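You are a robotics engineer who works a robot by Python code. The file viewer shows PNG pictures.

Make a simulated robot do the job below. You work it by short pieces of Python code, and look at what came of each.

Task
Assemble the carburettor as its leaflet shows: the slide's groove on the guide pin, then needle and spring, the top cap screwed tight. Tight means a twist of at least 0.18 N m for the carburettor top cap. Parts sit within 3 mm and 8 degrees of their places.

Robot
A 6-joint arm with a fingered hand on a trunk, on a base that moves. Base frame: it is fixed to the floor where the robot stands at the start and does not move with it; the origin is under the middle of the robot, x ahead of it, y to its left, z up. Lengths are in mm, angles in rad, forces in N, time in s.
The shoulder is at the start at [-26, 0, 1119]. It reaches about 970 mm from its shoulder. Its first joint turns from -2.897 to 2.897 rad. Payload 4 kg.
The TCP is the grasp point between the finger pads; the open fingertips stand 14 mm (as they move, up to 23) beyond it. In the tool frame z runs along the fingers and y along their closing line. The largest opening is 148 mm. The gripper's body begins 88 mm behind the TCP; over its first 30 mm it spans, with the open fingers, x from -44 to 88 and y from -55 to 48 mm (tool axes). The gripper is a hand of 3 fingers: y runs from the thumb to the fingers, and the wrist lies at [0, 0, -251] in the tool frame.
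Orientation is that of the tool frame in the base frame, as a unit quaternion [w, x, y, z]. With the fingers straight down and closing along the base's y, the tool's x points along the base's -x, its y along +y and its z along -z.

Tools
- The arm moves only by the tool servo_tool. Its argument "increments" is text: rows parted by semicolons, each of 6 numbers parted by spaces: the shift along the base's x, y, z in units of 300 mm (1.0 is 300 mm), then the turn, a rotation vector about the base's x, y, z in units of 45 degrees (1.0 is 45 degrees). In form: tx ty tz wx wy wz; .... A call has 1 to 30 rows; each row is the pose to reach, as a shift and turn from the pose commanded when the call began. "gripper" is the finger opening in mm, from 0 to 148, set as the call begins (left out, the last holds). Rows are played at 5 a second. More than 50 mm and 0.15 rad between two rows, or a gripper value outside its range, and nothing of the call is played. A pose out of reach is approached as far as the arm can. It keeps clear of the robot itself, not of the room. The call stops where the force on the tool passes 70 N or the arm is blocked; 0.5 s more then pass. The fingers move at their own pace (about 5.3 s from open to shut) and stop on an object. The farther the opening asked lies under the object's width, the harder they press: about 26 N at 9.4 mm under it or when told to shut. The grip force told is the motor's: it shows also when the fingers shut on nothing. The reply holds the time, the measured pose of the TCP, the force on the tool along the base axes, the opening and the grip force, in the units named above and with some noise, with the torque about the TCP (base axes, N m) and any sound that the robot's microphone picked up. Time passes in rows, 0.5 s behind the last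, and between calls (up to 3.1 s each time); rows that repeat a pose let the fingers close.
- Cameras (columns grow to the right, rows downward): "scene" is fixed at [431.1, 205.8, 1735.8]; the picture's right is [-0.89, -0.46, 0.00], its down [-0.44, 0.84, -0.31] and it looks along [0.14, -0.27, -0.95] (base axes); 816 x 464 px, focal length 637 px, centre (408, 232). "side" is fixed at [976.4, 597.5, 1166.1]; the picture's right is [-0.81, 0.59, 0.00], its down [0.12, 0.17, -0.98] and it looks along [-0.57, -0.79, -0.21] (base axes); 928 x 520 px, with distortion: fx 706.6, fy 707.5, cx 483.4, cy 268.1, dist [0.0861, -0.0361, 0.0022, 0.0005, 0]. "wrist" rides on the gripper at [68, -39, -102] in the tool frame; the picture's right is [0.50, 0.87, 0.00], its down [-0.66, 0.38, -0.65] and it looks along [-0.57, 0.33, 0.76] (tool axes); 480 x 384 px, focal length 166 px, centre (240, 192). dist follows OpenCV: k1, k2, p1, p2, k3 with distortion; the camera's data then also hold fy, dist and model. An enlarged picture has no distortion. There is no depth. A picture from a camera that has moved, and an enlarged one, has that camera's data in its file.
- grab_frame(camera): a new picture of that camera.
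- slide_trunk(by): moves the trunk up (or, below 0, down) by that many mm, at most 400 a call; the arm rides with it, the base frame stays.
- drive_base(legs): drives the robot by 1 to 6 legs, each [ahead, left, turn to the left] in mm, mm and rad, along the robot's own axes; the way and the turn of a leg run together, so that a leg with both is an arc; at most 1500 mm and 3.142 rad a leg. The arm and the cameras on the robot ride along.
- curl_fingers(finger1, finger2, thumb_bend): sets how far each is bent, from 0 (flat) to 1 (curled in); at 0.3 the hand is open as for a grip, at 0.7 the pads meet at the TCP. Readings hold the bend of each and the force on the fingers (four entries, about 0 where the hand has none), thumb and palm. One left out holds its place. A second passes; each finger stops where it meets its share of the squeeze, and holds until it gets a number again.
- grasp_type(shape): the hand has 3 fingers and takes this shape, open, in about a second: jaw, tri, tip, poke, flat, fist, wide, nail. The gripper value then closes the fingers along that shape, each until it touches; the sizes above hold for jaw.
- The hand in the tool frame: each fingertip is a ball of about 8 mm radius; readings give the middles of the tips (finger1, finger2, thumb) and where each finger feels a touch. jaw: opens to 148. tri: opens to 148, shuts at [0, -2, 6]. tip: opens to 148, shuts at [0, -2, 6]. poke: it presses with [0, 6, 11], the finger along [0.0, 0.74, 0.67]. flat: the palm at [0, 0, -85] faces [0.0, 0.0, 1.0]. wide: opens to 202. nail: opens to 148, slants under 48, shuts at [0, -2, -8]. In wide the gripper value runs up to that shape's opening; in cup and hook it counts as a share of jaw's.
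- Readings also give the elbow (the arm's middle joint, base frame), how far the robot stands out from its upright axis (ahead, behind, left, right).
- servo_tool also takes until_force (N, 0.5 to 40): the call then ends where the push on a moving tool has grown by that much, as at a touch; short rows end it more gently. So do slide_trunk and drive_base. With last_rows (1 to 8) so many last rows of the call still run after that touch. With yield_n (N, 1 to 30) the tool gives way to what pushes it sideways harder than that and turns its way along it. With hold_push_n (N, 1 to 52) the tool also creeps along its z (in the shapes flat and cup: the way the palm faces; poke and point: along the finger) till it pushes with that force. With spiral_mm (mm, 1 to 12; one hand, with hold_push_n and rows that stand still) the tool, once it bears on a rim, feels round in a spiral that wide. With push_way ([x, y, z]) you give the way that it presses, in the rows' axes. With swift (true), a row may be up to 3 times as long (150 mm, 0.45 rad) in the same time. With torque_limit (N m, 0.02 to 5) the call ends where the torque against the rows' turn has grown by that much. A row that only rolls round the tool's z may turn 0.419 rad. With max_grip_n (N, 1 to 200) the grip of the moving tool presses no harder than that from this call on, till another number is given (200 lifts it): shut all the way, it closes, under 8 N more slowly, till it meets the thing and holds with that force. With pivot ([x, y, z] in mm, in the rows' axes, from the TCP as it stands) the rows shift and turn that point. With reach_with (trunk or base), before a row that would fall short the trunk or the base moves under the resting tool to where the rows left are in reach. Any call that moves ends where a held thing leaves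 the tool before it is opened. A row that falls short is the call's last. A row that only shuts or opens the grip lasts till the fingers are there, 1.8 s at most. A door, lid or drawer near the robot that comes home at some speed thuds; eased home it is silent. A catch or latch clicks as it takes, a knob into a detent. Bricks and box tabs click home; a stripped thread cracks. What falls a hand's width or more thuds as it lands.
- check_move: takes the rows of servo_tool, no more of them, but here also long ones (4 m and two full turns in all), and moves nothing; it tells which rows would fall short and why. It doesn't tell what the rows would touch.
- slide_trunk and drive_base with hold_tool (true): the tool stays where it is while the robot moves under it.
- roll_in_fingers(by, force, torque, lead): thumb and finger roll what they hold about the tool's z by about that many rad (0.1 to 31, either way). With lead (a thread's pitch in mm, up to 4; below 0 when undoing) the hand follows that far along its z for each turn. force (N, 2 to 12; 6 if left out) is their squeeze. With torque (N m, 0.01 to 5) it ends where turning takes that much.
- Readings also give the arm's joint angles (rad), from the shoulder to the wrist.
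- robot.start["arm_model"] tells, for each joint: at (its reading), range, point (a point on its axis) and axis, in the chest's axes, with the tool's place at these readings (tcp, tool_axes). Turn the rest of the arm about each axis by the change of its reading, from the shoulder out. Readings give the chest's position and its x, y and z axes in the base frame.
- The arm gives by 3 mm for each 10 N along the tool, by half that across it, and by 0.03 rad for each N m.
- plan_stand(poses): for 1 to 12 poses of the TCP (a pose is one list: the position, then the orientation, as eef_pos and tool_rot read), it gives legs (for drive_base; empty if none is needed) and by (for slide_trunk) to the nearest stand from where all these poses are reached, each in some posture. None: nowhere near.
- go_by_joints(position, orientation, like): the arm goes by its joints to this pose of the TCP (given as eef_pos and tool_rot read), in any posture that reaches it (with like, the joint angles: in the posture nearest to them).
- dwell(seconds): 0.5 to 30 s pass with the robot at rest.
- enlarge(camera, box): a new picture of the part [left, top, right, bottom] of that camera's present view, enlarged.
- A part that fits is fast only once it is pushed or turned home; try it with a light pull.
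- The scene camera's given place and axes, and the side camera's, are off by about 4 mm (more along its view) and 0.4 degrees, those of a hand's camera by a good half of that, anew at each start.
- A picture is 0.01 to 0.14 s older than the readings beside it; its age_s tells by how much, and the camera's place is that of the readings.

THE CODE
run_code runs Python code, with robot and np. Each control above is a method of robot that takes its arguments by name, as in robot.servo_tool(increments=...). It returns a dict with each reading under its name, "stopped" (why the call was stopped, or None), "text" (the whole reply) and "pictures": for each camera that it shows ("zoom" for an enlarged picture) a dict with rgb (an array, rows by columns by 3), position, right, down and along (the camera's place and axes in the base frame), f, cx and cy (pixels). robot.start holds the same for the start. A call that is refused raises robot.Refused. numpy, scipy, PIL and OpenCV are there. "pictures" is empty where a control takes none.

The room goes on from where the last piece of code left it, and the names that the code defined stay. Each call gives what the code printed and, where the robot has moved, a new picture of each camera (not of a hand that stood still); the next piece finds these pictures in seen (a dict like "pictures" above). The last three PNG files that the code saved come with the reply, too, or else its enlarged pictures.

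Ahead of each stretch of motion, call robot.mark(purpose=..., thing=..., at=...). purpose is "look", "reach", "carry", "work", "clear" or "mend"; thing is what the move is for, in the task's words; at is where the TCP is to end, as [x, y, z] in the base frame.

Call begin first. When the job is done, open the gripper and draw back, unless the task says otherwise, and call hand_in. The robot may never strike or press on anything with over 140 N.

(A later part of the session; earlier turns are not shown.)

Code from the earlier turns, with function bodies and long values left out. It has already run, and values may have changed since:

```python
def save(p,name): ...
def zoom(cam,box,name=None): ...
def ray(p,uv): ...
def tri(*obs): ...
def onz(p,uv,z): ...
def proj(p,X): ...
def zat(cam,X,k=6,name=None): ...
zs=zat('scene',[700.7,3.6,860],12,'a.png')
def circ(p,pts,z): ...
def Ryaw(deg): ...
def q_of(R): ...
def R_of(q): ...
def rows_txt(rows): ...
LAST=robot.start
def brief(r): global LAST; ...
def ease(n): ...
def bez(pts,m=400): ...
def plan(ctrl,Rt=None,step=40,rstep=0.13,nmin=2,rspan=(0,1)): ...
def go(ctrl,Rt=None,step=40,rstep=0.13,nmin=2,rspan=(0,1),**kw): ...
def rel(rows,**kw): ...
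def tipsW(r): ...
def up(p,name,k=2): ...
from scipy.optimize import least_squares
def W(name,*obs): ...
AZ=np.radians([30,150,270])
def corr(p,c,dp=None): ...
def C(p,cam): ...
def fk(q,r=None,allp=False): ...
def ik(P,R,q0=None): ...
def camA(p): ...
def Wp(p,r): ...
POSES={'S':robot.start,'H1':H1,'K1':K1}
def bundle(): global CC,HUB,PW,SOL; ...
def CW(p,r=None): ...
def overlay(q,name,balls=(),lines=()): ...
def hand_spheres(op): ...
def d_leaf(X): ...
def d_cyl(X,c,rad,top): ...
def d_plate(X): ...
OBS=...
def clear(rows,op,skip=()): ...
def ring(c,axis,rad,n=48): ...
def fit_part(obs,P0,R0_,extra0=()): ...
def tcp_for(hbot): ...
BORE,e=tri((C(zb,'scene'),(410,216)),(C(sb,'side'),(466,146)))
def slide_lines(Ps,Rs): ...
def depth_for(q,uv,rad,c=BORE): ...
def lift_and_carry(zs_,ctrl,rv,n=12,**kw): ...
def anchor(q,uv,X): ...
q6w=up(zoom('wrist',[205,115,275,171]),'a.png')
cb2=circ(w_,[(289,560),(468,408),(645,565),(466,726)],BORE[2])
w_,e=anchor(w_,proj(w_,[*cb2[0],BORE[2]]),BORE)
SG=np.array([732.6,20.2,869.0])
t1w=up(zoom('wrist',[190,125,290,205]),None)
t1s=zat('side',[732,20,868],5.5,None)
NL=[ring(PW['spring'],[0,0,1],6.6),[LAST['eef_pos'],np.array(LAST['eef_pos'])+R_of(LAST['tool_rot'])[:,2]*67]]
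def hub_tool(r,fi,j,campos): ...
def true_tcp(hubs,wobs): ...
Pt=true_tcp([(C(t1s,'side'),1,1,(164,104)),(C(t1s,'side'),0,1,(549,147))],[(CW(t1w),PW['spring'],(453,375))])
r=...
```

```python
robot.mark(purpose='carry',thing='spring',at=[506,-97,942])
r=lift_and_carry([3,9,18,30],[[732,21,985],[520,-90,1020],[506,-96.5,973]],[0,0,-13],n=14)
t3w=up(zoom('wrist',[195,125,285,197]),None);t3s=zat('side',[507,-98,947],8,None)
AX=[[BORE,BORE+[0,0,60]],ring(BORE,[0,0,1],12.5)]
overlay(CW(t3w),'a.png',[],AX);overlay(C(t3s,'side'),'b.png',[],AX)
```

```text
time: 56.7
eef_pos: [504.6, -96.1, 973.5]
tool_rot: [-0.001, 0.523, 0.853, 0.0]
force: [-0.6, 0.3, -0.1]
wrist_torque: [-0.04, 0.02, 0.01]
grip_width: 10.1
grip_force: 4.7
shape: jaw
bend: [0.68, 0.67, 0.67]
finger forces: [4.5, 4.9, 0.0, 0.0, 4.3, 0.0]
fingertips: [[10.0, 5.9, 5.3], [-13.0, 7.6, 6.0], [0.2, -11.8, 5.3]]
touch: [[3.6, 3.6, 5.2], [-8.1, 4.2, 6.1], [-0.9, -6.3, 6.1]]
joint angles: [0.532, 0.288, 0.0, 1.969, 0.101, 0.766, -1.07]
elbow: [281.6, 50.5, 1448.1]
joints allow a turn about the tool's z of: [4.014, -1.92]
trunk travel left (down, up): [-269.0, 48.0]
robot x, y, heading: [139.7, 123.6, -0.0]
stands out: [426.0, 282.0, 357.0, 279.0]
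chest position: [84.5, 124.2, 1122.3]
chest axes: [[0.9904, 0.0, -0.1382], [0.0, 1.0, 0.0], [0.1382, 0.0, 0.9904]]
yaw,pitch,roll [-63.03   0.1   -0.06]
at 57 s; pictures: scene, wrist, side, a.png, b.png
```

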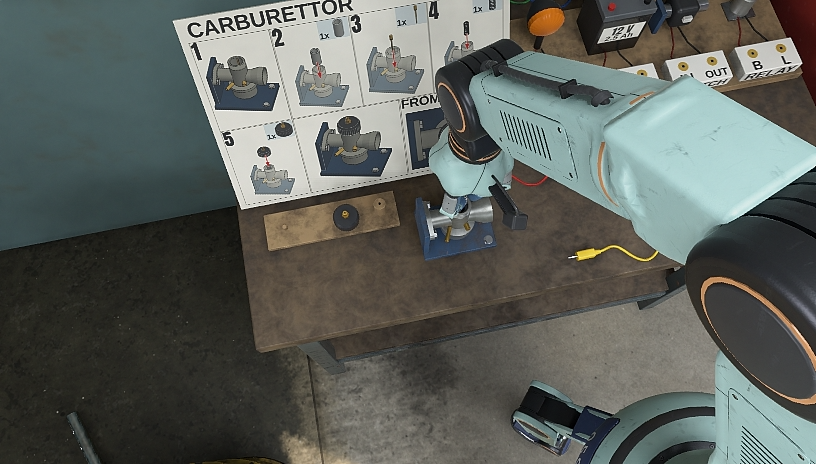

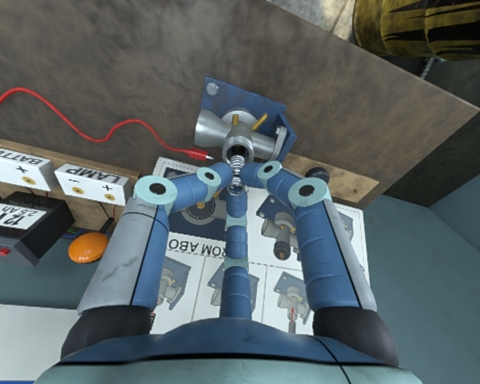

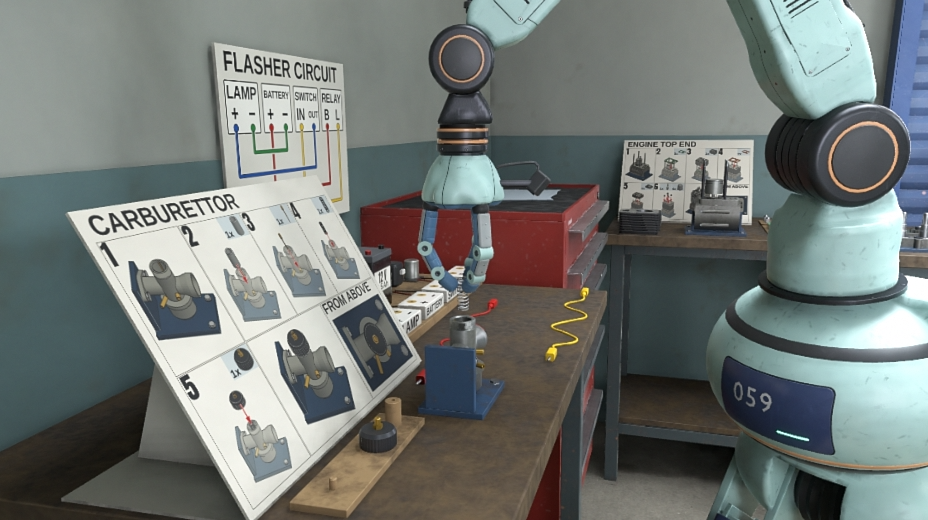

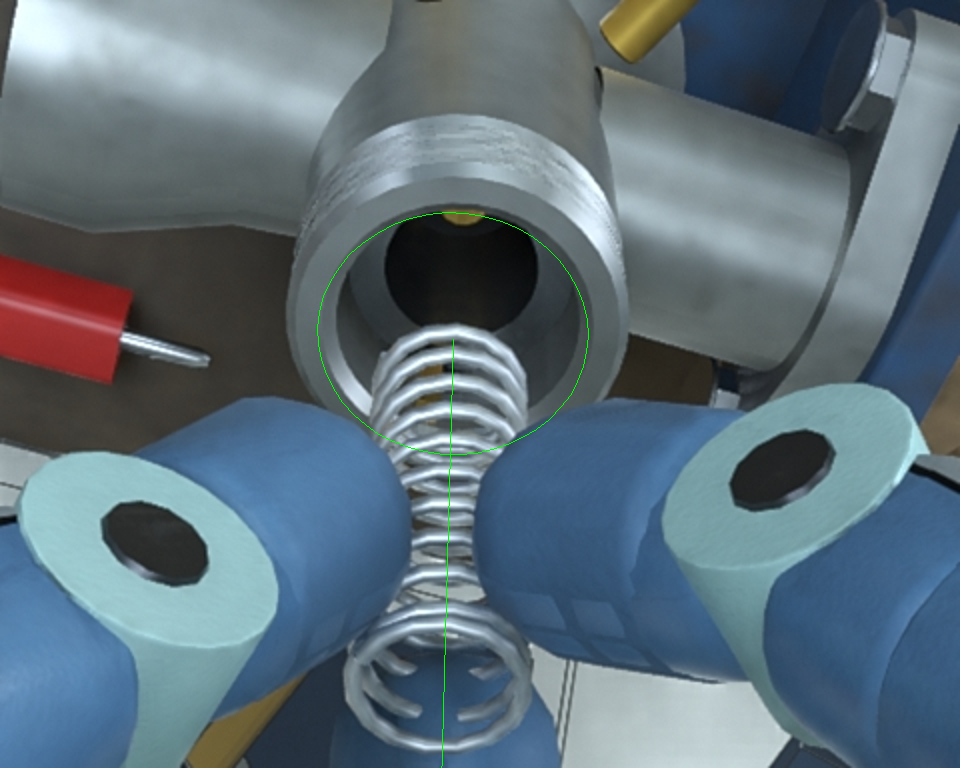

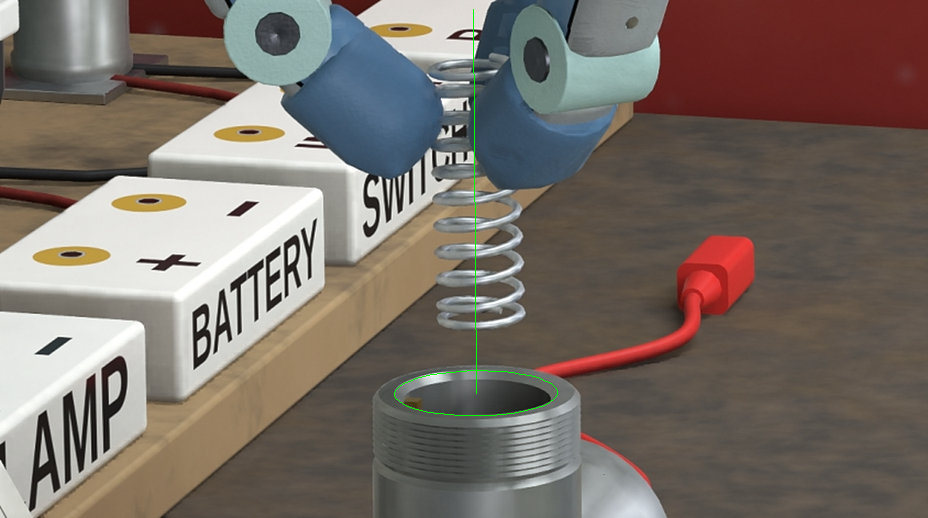

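```python
r=rel([[0.78*min(1,z/12),0.18*min(1,z/12),-z] for z in (3,8,13,18,22,25,28,31,32.7)],until_force=2)
t4w=up(zoom('wrist',[195,135,285,207]),'a.png');t4s=zat('side',[507,-98,935],9,None);overlay(C(t4s,'side'),'b.png',[],AX)
```

```text
time: 58.8
eef_pos: [506.7, -95.7, 941.0]
tool_rot: [-0.001, 0.523, 0.853, 0.0]
force: [0.0, 0.1, -0.5]
wrist_torque: [0.03, -0.02, 0.0]
grip_width: 10.2
grip_force: 5.0
shape: jaw
bend: [0.68, 0.67, 0.67]
finger forces: [4.3, 5.1, 0.0, 0.0, 4.5, 0.1]
fingertips: [[10.0, 5.9, 5.3], [-13.0, 7.6, 6.0], [-0.5, -11.4, 6.5]]
touch: [[3.5, 3.0, 6.1], [-7.1, 2.9, 6.4], [-1.0, -5.9, 6.3]]
joint angles: [0.525, 0.351, 0.0, 1.988, 0.108, 0.686, -1.073]
elbow: [300.3, 41.2, 1434.6]
joints allow a turn about the tool's z of: [4.014, -1.92]
trunk travel left (down, up): [-269.0, 48.0]
robot x, y, heading: [139.7, 123.6, -0.0]
stands out: [428.0, 282.0, 357.0, 278.0]
chest position: [84.6, 124.2, 1122.3]
chest axes: [[0.9904, 0.0, -0.1382], [0.0001, 1.0, 0.0], [0.1382, 0.0, 0.9904]]
yaw,pitch,roll [-63.03   0.1   -0.06]
at 59 s; pictures: scene, wrist, side, a.png, b.png
```

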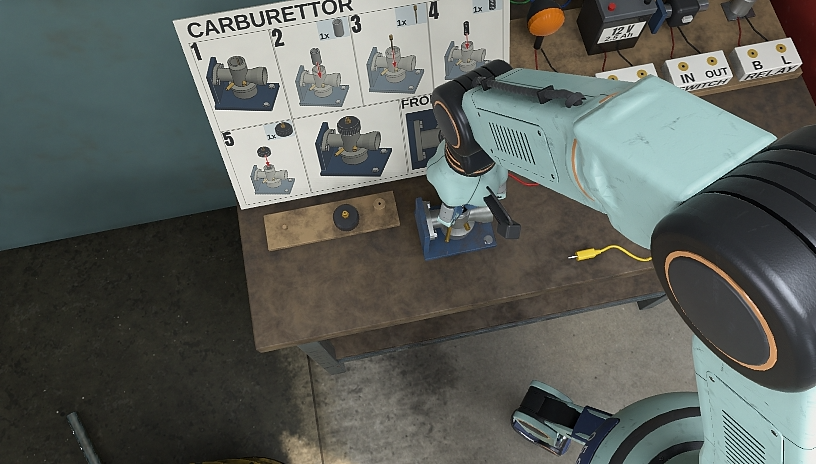

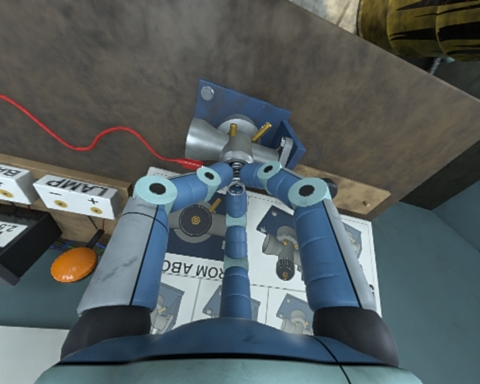

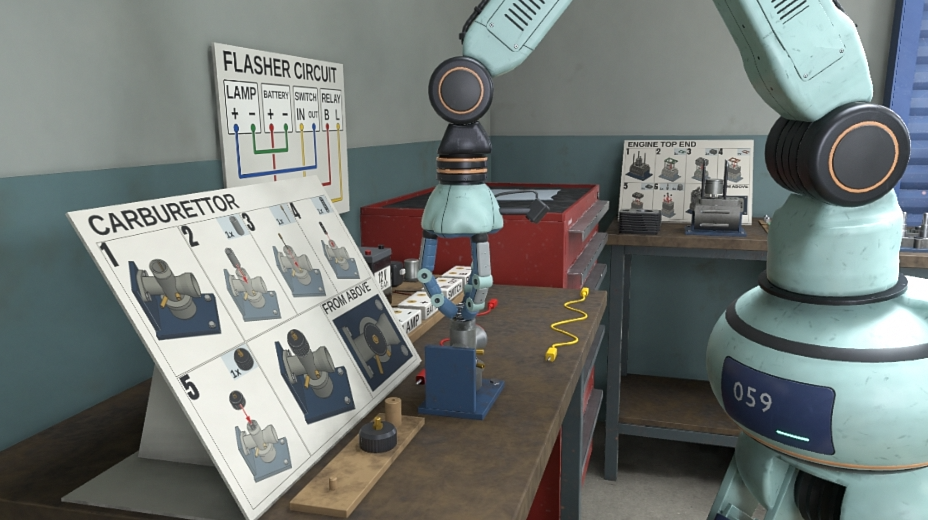

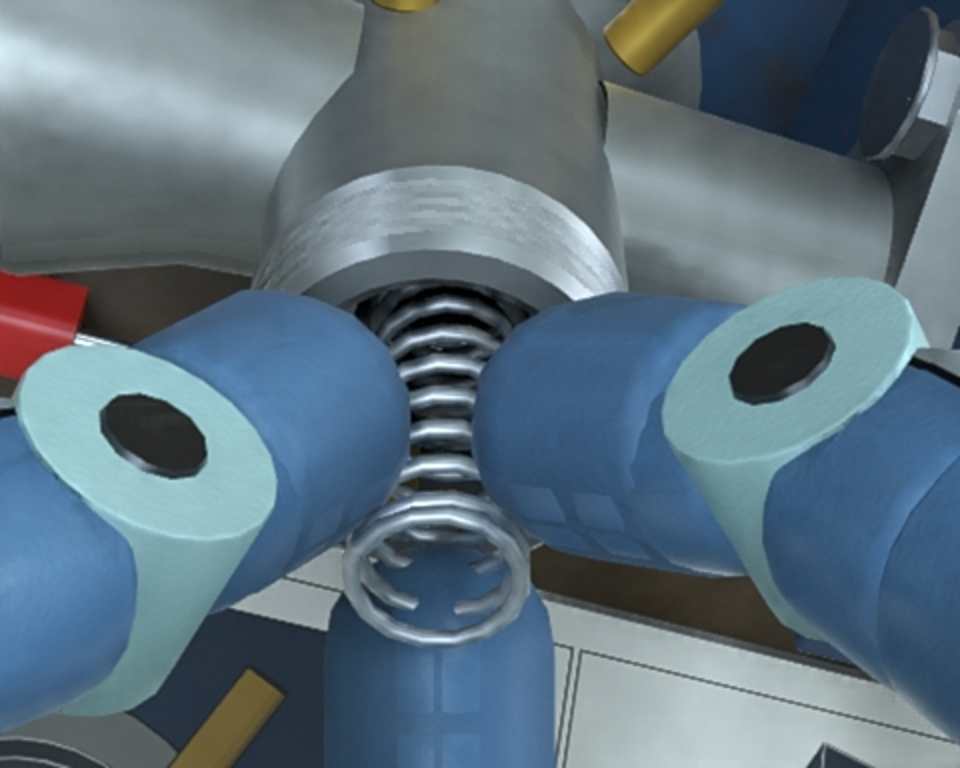

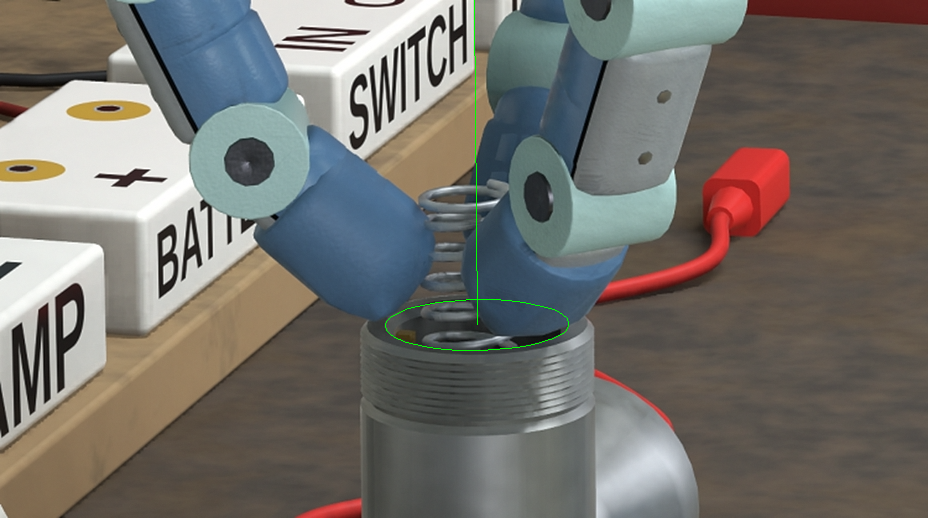

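```python
robot.mark(purpose='clear',thing='spring',at=[506,-96,971])
r=rel([[0,0,z] for z in (0.2,0.8,2,5,12,22,30)],gripper=62)
t5w=up(zoom('wrist',[205,125,275,181]),'a.png');t5s=zat('side',[507,-98,925],10,'b.png');t5c=zat('side',[658,-34,842],9,'c.png')
```

```text
time: 61.6
eef_pos: [506.3, -95.9, 970.5]
tool_rot: [0.0, 0.523, 0.853, 0.0]
force: [0.7, -0.5, 0.6]
wrist_torque: [0.03, 0.0, 0.0]
grip_width: 61.2
grip_force: 0.0
shape: jaw
bend: [0.53, 0.53, 0.54]
finger forces: [0.1, 0.0, 0.0, 0.0, 0.1, 0.0]
fingertips: [[33.9, 19.2, 5.7], [-34.2, 18.6, 6.5], [0.0, -39.5, 4.8]]
joint angles: [0.531, 0.293, 0.0, 1.97, 0.099, 0.761, -1.068]
elbow: [283.0, 51.4, 1447.3]
joints allow a turn about the tool's z of: [4.014, -1.92]
trunk travel left (down, up): [-269.0, 48.0]
robot x, y, heading: [139.7, 123.6, -0.0]
stands out: [434.0, 282.0, 357.0, 278.0]
chest position: [84.4, 124.3, 1122.3]
chest axes: [[0.9904, -0.0001, -0.1381], [0.0001, 1.0, -0.0001], [0.1381, 0.0001, 0.9904]]
yaw,pitch,roll [-63.03   0.     0.  ]
at 62 s; pictures: scene, wrist, side, a.png, b.png, c.png
```

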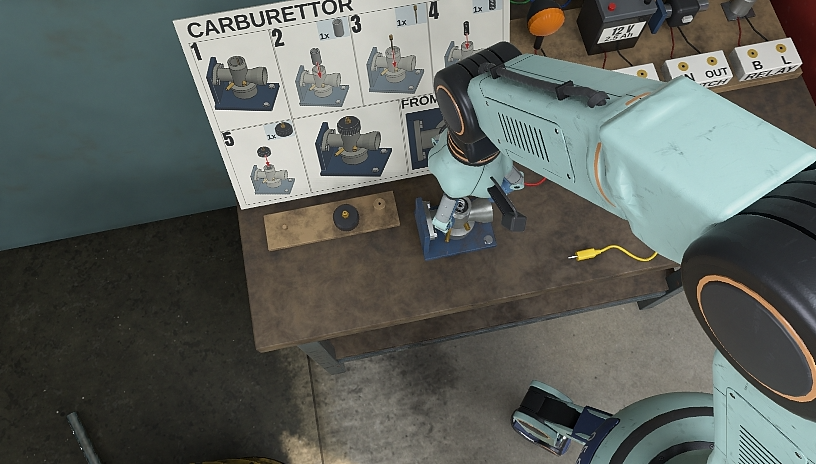

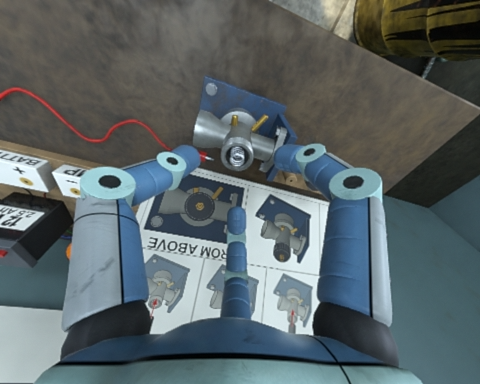

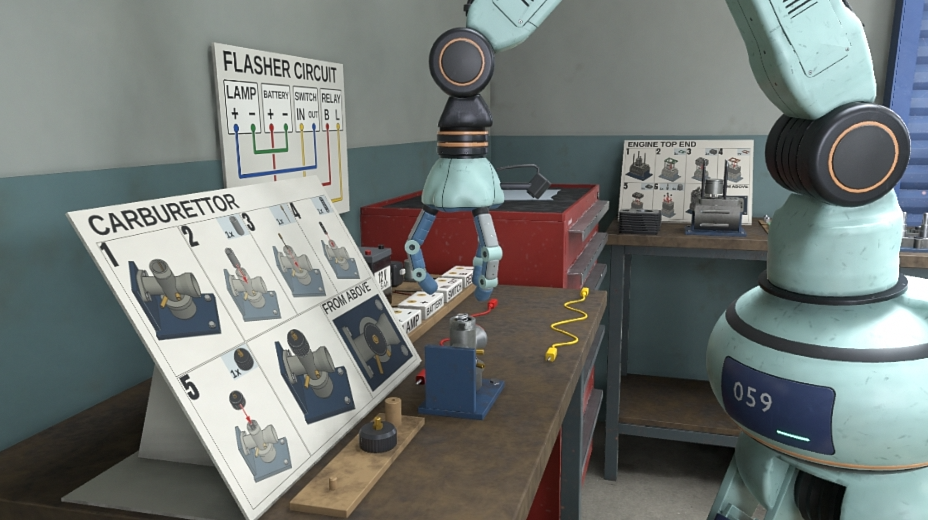

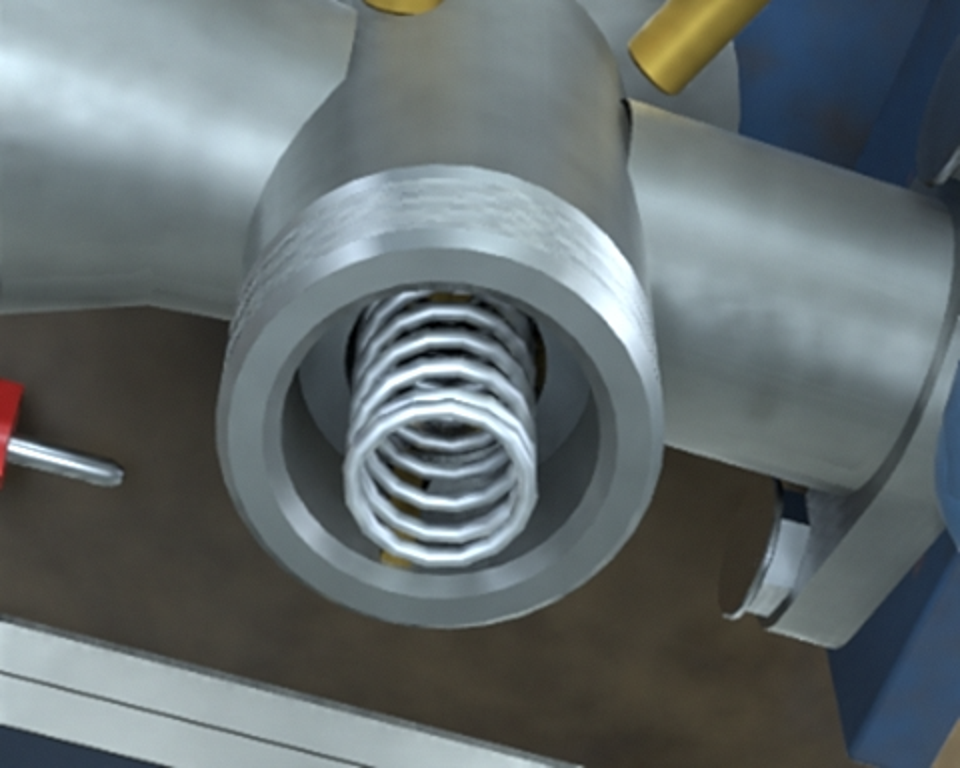

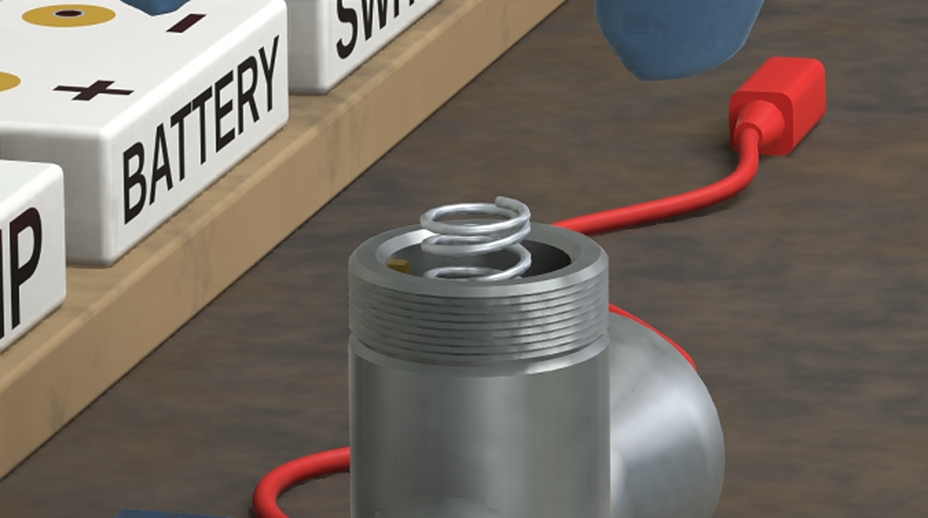

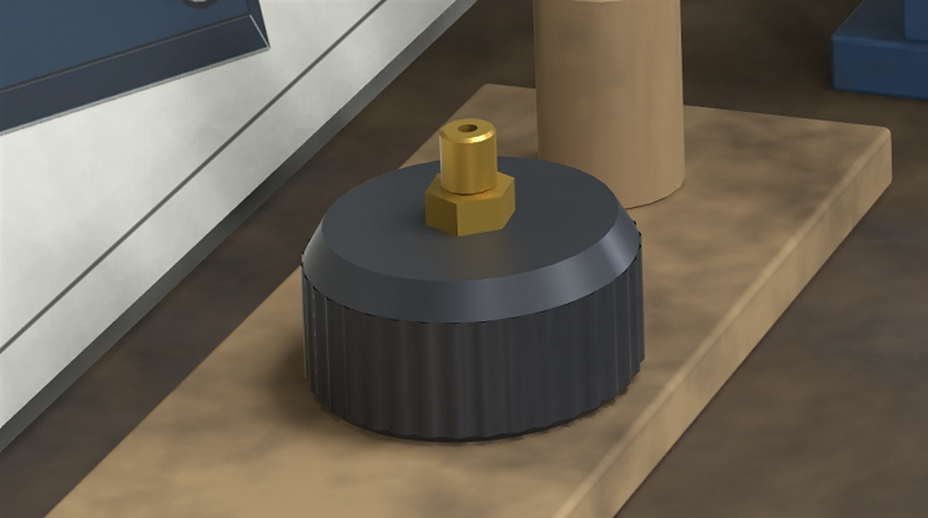

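```python
print('cap top',circ(C(t5c,'side'),[(322,222),(470,281),(619,213)],846.4),'knurl',circ(C(t5c,'side'),[(302,255),(470,322),(641,245)],843.4),circ(C(t5c,'side'),[(305,368),(475,440),(645,360)],828))
CG=np.array([658.1,-34.3,845.8]);Rc_=Ryaw(28)
ctrl=[[570,-70,990],CG+[0,0,120],CG+[0,0,32]]
rows=plan(ctrl,Rc_,rstep=0.14,rspan=(0,0.95))
rows2=rows+[[*((CG-np.array(LAST['eef_pos']))/300),*rows[-1][3:]]]
OBS['needle']=lambda X:d_cyl(X,PW['holder'][:2],9,857)
clear(rows2,54,skip=('spring',))
```

```text
cap top (array([657.14, -35.88]), np.float64(34.29669639338314), array([-0.,  0.,  0.])) knurl (array([657.96, -34.18]), np.float64(39.080851759244716), array([-0.,  0.,  0.])) (array([657.06, -36.15]), np.float64(39.533249652237956), array([-0.,  0.,  0.]))
20 rows {'table': (9.8, 'f2', 19), 'leaflet': (2.5, 'f2', 19), 'needle': (18.8, 'f0', 19), 'cap': (5.0, 'f1', 19), 'plate': (43.3, 'f0', 19), 'tower': (33.5, 'f2', 2)}
q end [ 0.28  0.73 -0.    1.55  0.06  0.72 -2.39] max dq [0.03 0.06 0.   0.04 0.01 0.06 0.11] min j6 0.7207867124588858
every row is in reach
fingertips at the last pose, as now bent (base frame): [[619.0, -34.0, 840.0], [679.0, -2.0, 840.0], [676.0, -69.0, 840.0]]
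at 62 s; pictures: scene, wrist, side
```

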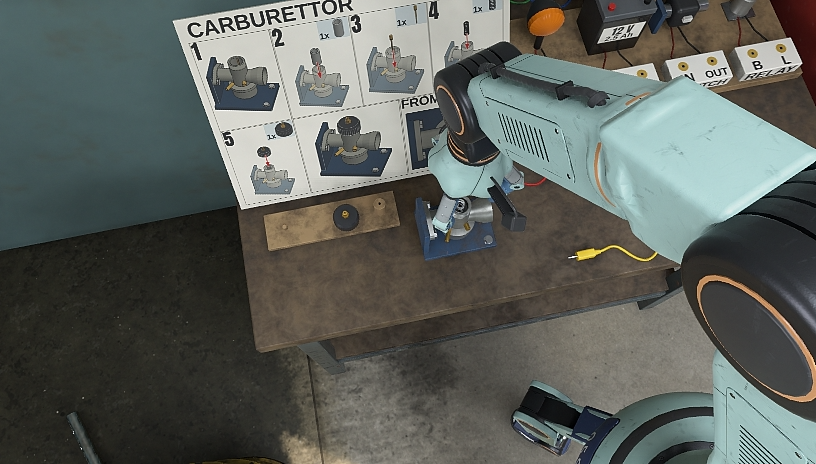

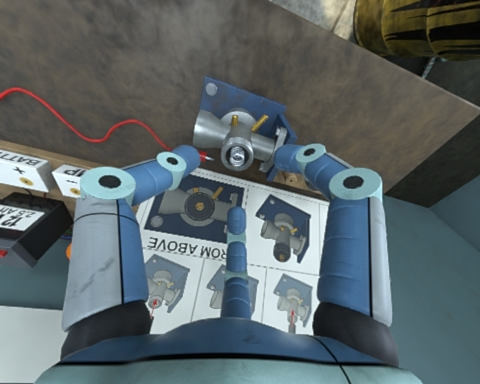

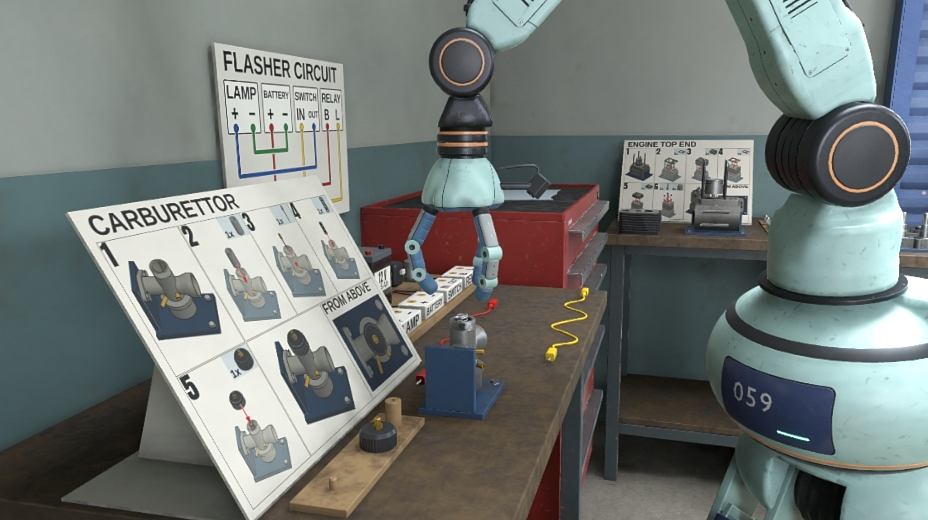

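```python
robot.mark(purpose='reach',thing='top cap',at=[float(v) for v in CG])
Rc_=Ryaw(0)
rows=plan(ctrl,Rc_,step=30,rstep=0.13,rspan=(0,0.95))
r=robot.servo_tool(increments=rows_txt(rows));brief(r)
u1w=up(zoom('wrist',[170,110,310,222]),'a.png');u1s=zat('side',[658,-34,868],5,'b.png')
```

```text
time: 64.7
eef_pos: [657.3, -35.7, 876.8]
tool_rot: [-0.002, 0.001, 1.0, 0.0]
force: [-0.2, -0.4, 0.5]
wrist_torque: [-0.02, -0.02, 0.0]
grip_width: 61.2
grip_force: 0.2
shape: jaw
bend: [0.53, 0.53, 0.54]
finger forces: [0.0, 0.1, 0.0, 0.1, 0.0, 0.0]
fingertips: [[33.9, 19.2, 5.7], [-34.2, 18.6, 6.5], [0.0, -39.5, 4.8]]
joint angles: [0.288, 0.682, 0.0, 1.545, 0.054, 0.785, -1.892]
elbow: [400.8, 50.7, 1346.1]
joints allow a turn about the tool's z of: [4.887, -1.047]
trunk travel left (down, up): [-269.0, 48.0]
robot x, y, heading: [139.7, 123.6, -0.0]
stands out: [588.0, 282.0, 357.0, 260.0]
chest position: [84.5, 124.2, 1122.3]
chest axes: [[0.9904, 0.0, -0.1382], [0.0001, 1.0, 0.0], [0.1382, 0.0, 0.9904]]
yaw,pitch,roll [-0.11  0.23 -0.  ]
at 65 s; pictures: scene, wrist, side, a.png, b.png
```

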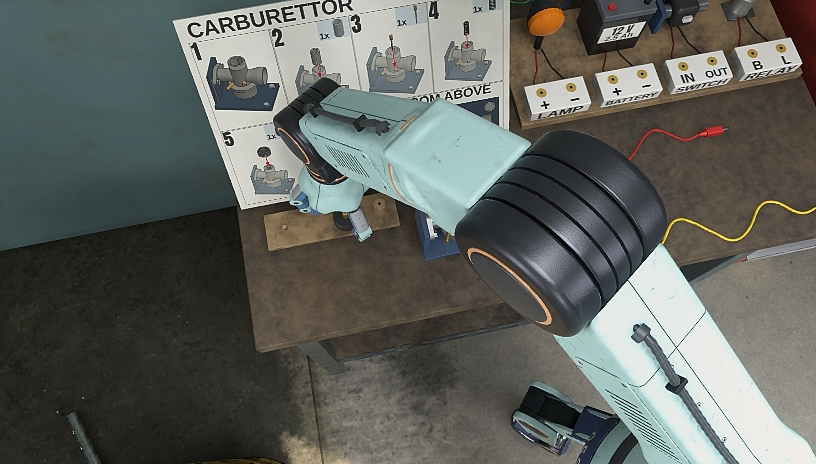

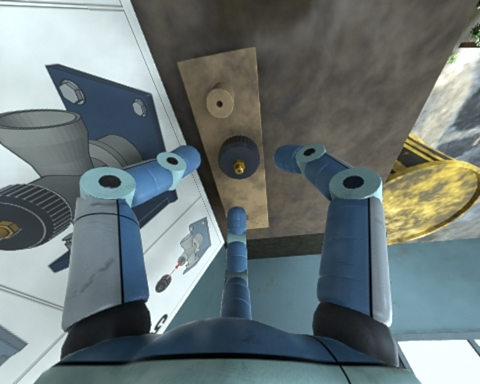

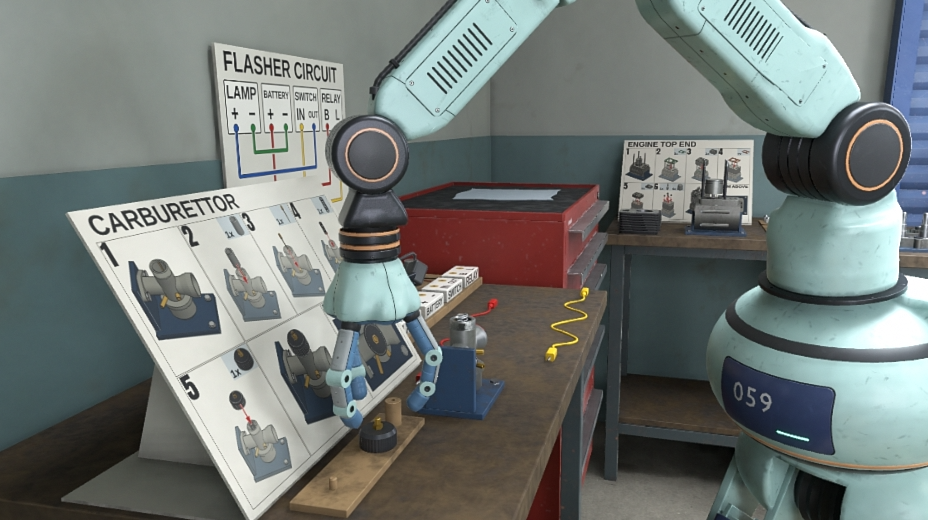

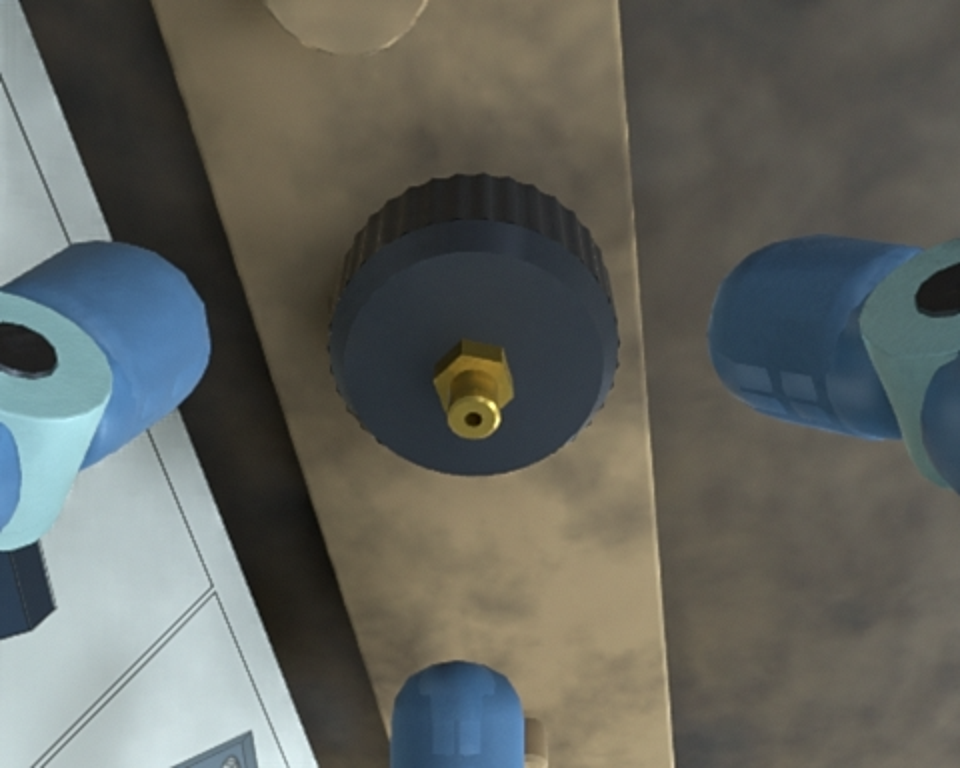

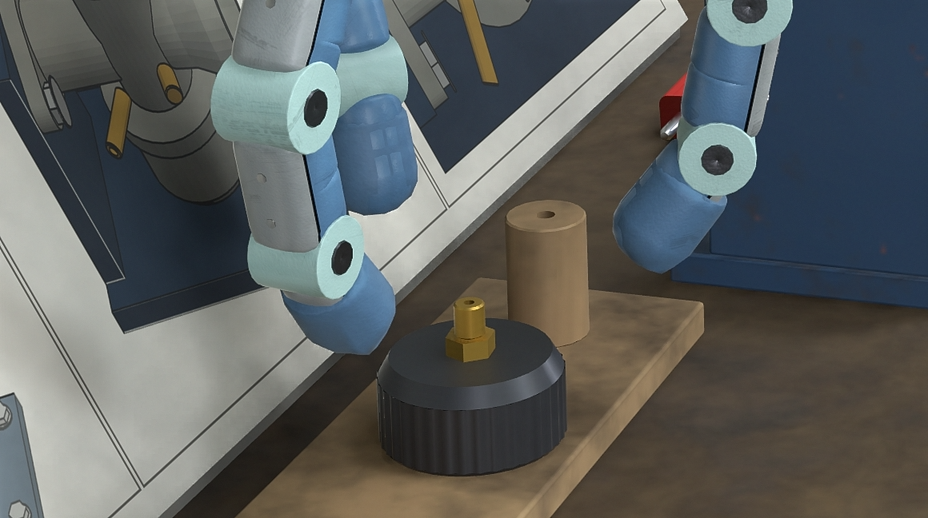

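```python
s_=C(u1s,'side')
Pt=true_tcp([(s_,1,1,(342,258)),(s_,0,1,(717,159))],[(CW(u1w),PW['nipple'],(473,419))]);print(Pt,CG-Pt)
overlay(s_,'b.png',[(t+Pt-np.array(LAST['eef_pos']),8) for t in tipsW(LAST)])
```

```text
dp [1.44 0.16 2.04] res [ 1.73 -0.47 -1.92  0.5  -0.11 -0.06]
[658.74 -35.54 878.84] [ -0.64   1.24 -33.04]
at 65 s; pictures: b.png
```

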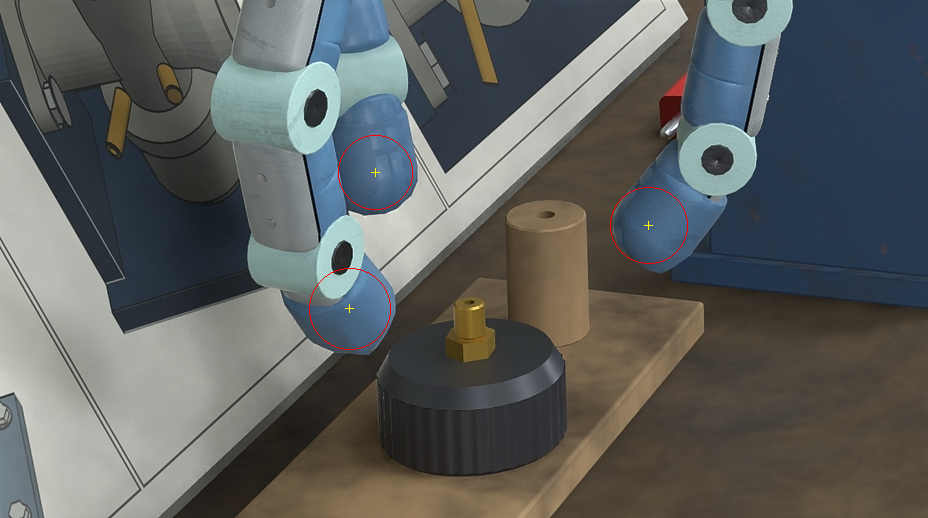

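```python
r=rel([[-0.5*w,1.4*w,-z] for w,z in [(.3,3),(.7,8),(1,13),(1,18),(1,23),(1,27),(1,30.5),(1,32.5)]],until_force=2)
if not r['stopped']:
    r=rel([[0,0,0]],gripper=0,max_grip_n=18)
u2w=up(zoom('wrist',[180,130,300,226]),'a.png');u2s=zat('side',[658,-34,845],6,'b.png')
```

```text
time: 66.7
eef_pos: [657.8, -33.8, 845.6]
tool_rot: [-0.002, 0.001, 1.0, 0.0]
force: [0.0, 0.6, -0.1]
wrist_torque: [-0.03, 0.02, 0.04]
grip_width: 61.2
grip_force: 0.0
shape: jaw
bend: [0.53, 0.53, 0.54]
finger forces: [0.1, 0.1, 0.1, 0.0, 0.0, 0.0]
fingertips: [[33.9, 19.2, 5.7], [-34.2, 18.6, 6.5], [0.0, -39.5, 4.8]]
joint angles: [0.281, 0.74, 0.0, 1.546, 0.056, 0.726, -1.89]
elbow: [415.2, 43.1, 1331.4]
joints allow a turn about the tool's z of: [4.887, -1.047]
trunk travel left (down, up): [-269.0, 48.0]
robot x, y, heading: [139.7, 123.6, -0.0]
stands out: [588.0, 282.0, 357.0, 260.0]
chest position: [84.5, 124.2, 1122.3]
chest axes: [[0.9904, -0.0001, -0.1382], [0.0001, 1.0, 0.0], [0.1382, 0.0, 0.9904]]
yaw,pitch,roll [-0.11  0.23 -0.  ]
time: 68.6
eef_pos: [657.7, -33.8, 845.5]
tool_rot: [-0.002, 0.001, 1.0, 0.0]
force: [-0.5, -0.3, 0.8]
mean force: [-0.21, 0.05, 0.3]
wrist_torque: [-0.01, -0.04, 0.03]
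grip_width: 32.7
grip_force: 13.0
shape: jaw
bend: [0.61, 0.61, 0.61]
finger forces: [12.4, 12.4, 0.0, 0.1, 12.5, 0.0]
fingertips: [[20.2, 11.6, 6.3], [-22.6, 11.9, 5.2], [0.4, -21.8, 6.2]]
touch: [[16.4, 10.0, 6.4], [-16.9, 9.4, 5.0], [-0.1, -18.2, 4.8]]
joint angles: [0.281, 0.74, 0.0, 1.546, 0.056, 0.726, -1.89]
elbow: [415.2, 43.1, 1331.4]
joints allow a turn about the tool's z of: [4.887, -1.047]
trunk travel left (down, up): [-269.0, 48.0]
robot x, y, heading: [139.7, 123.6, -0.0]
stands out: [581.0, 282.0, 357.0, 260.0]
chest position: [84.5, 124.2, 1122.3]
chest axes: [[0.9904, 0.0, -0.1382], [0.0, 1.0, 0.0], [0.1382, 0.0, 0.9904]]
yaw,pitch,roll [-0.11  0.23 -0.  ]
at 69 s; pictures: scene, wrist, side, a.png, b.png
```

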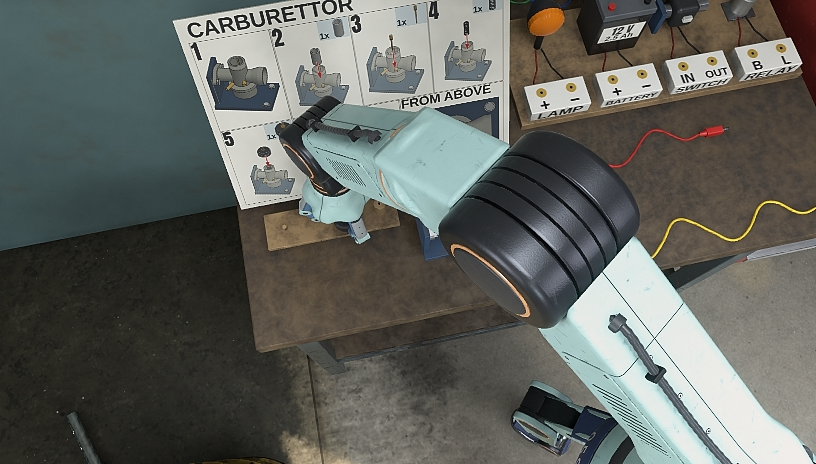

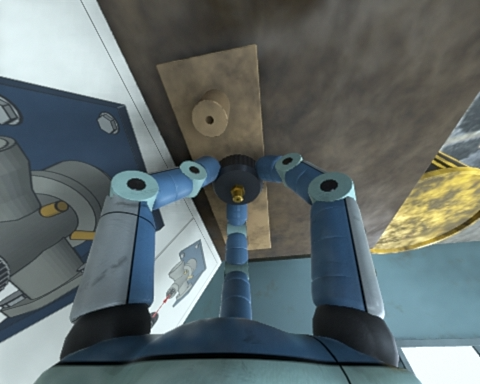

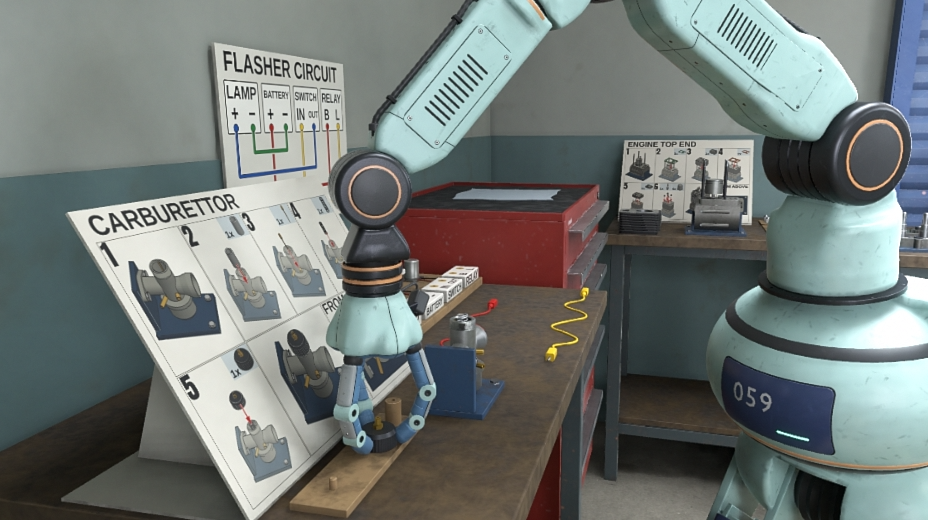

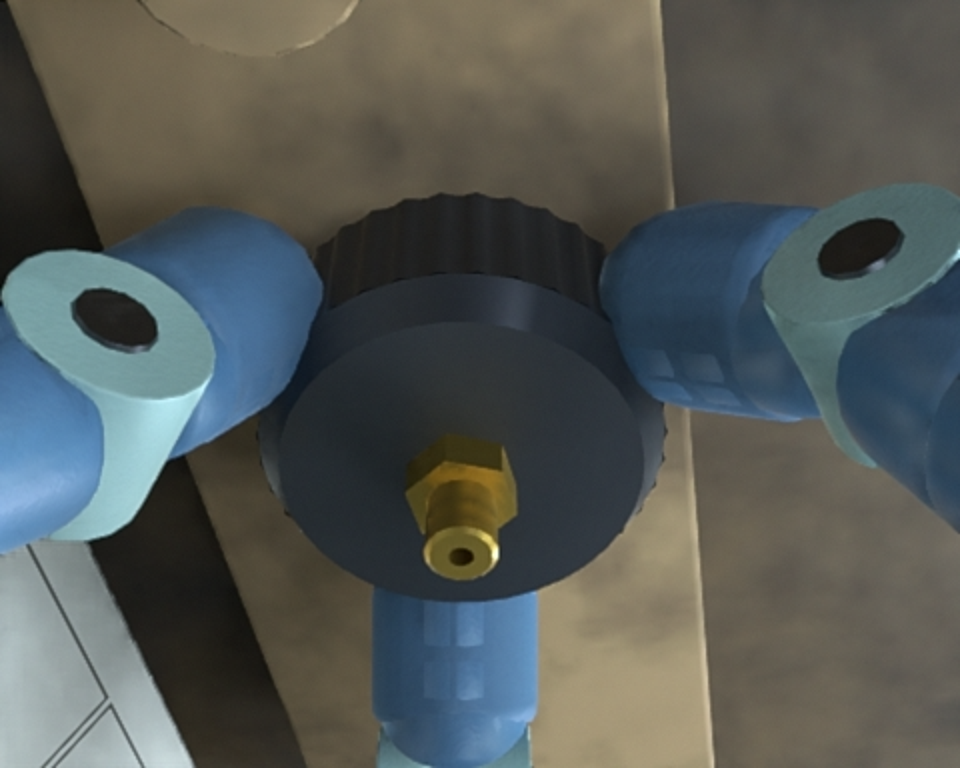

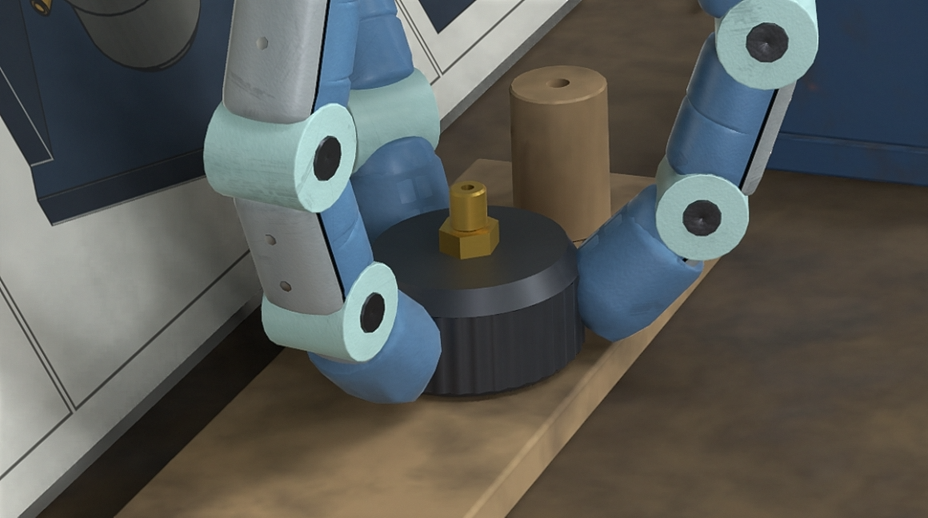

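```python
robot.mark(purpose='carry',thing='top cap',at=[507,-98,935])
r=lift_and_carry([3,10,21],[[658,-34,975],[515,-95,1010],[507.4,-98.4,954]],[0,0,38],n=13)
u3w=up(zoom('wrist',[180,120,300,216]),'a.png');u3s=zat('side',[507,-98,940],8,'b.png');u3c=zat('scene',[507,-98,940],8,'c.png')
```

```text
time: 72.3
eef_pos: [508.4, -98.8, 955.1]
tool_rot: [0.0, -0.325, 0.946, 0.001]
force: [0.4, 0.4, -0.9]
wrist_torque: [0.02, 0.04, -0.04]
grip_width: 32.6
grip_force: 12.1
shape: jaw
bend: [0.61, 0.61, 0.61]
finger forces: [12.2, 11.6, 0.0, 0.0, 11.6, 0.0]
fingertips: [[20.2, 11.6, 6.3], [-20.7, 12.0, 5.4], [0.4, -21.8, 6.2]]
touch: [[15.2, 8.7, 6.2], [-17.5, 9.0, 5.0], [0.4, -18.2, 5.1]]
joint angles: [0.529, 0.33, 0.0, 1.97, 0.106, 0.726, -2.838]
elbow: [296.9, 43.6, 1436.2]
joints allow a turn about the tool's z of: [5.76, -0.175]
trunk travel left (down, up): [-269.0, 48.0]
robot x, y, heading: [139.7, 123.6, -0.0]
stands out: [430.0, 282.0, 357.0, 324.0]
chest position: [84.6, 124.2, 1122.3]
chest axes: [[0.9904, -0.0001, -0.1383], [0.0001, 1.0, 0.0], [0.1383, 0.0, 0.9904]]
yaw,pitch,roll [37.92 -0.04  0.11]
at 72 s; pictures: scene, wrist, side, a.png, b.png, c.png
```

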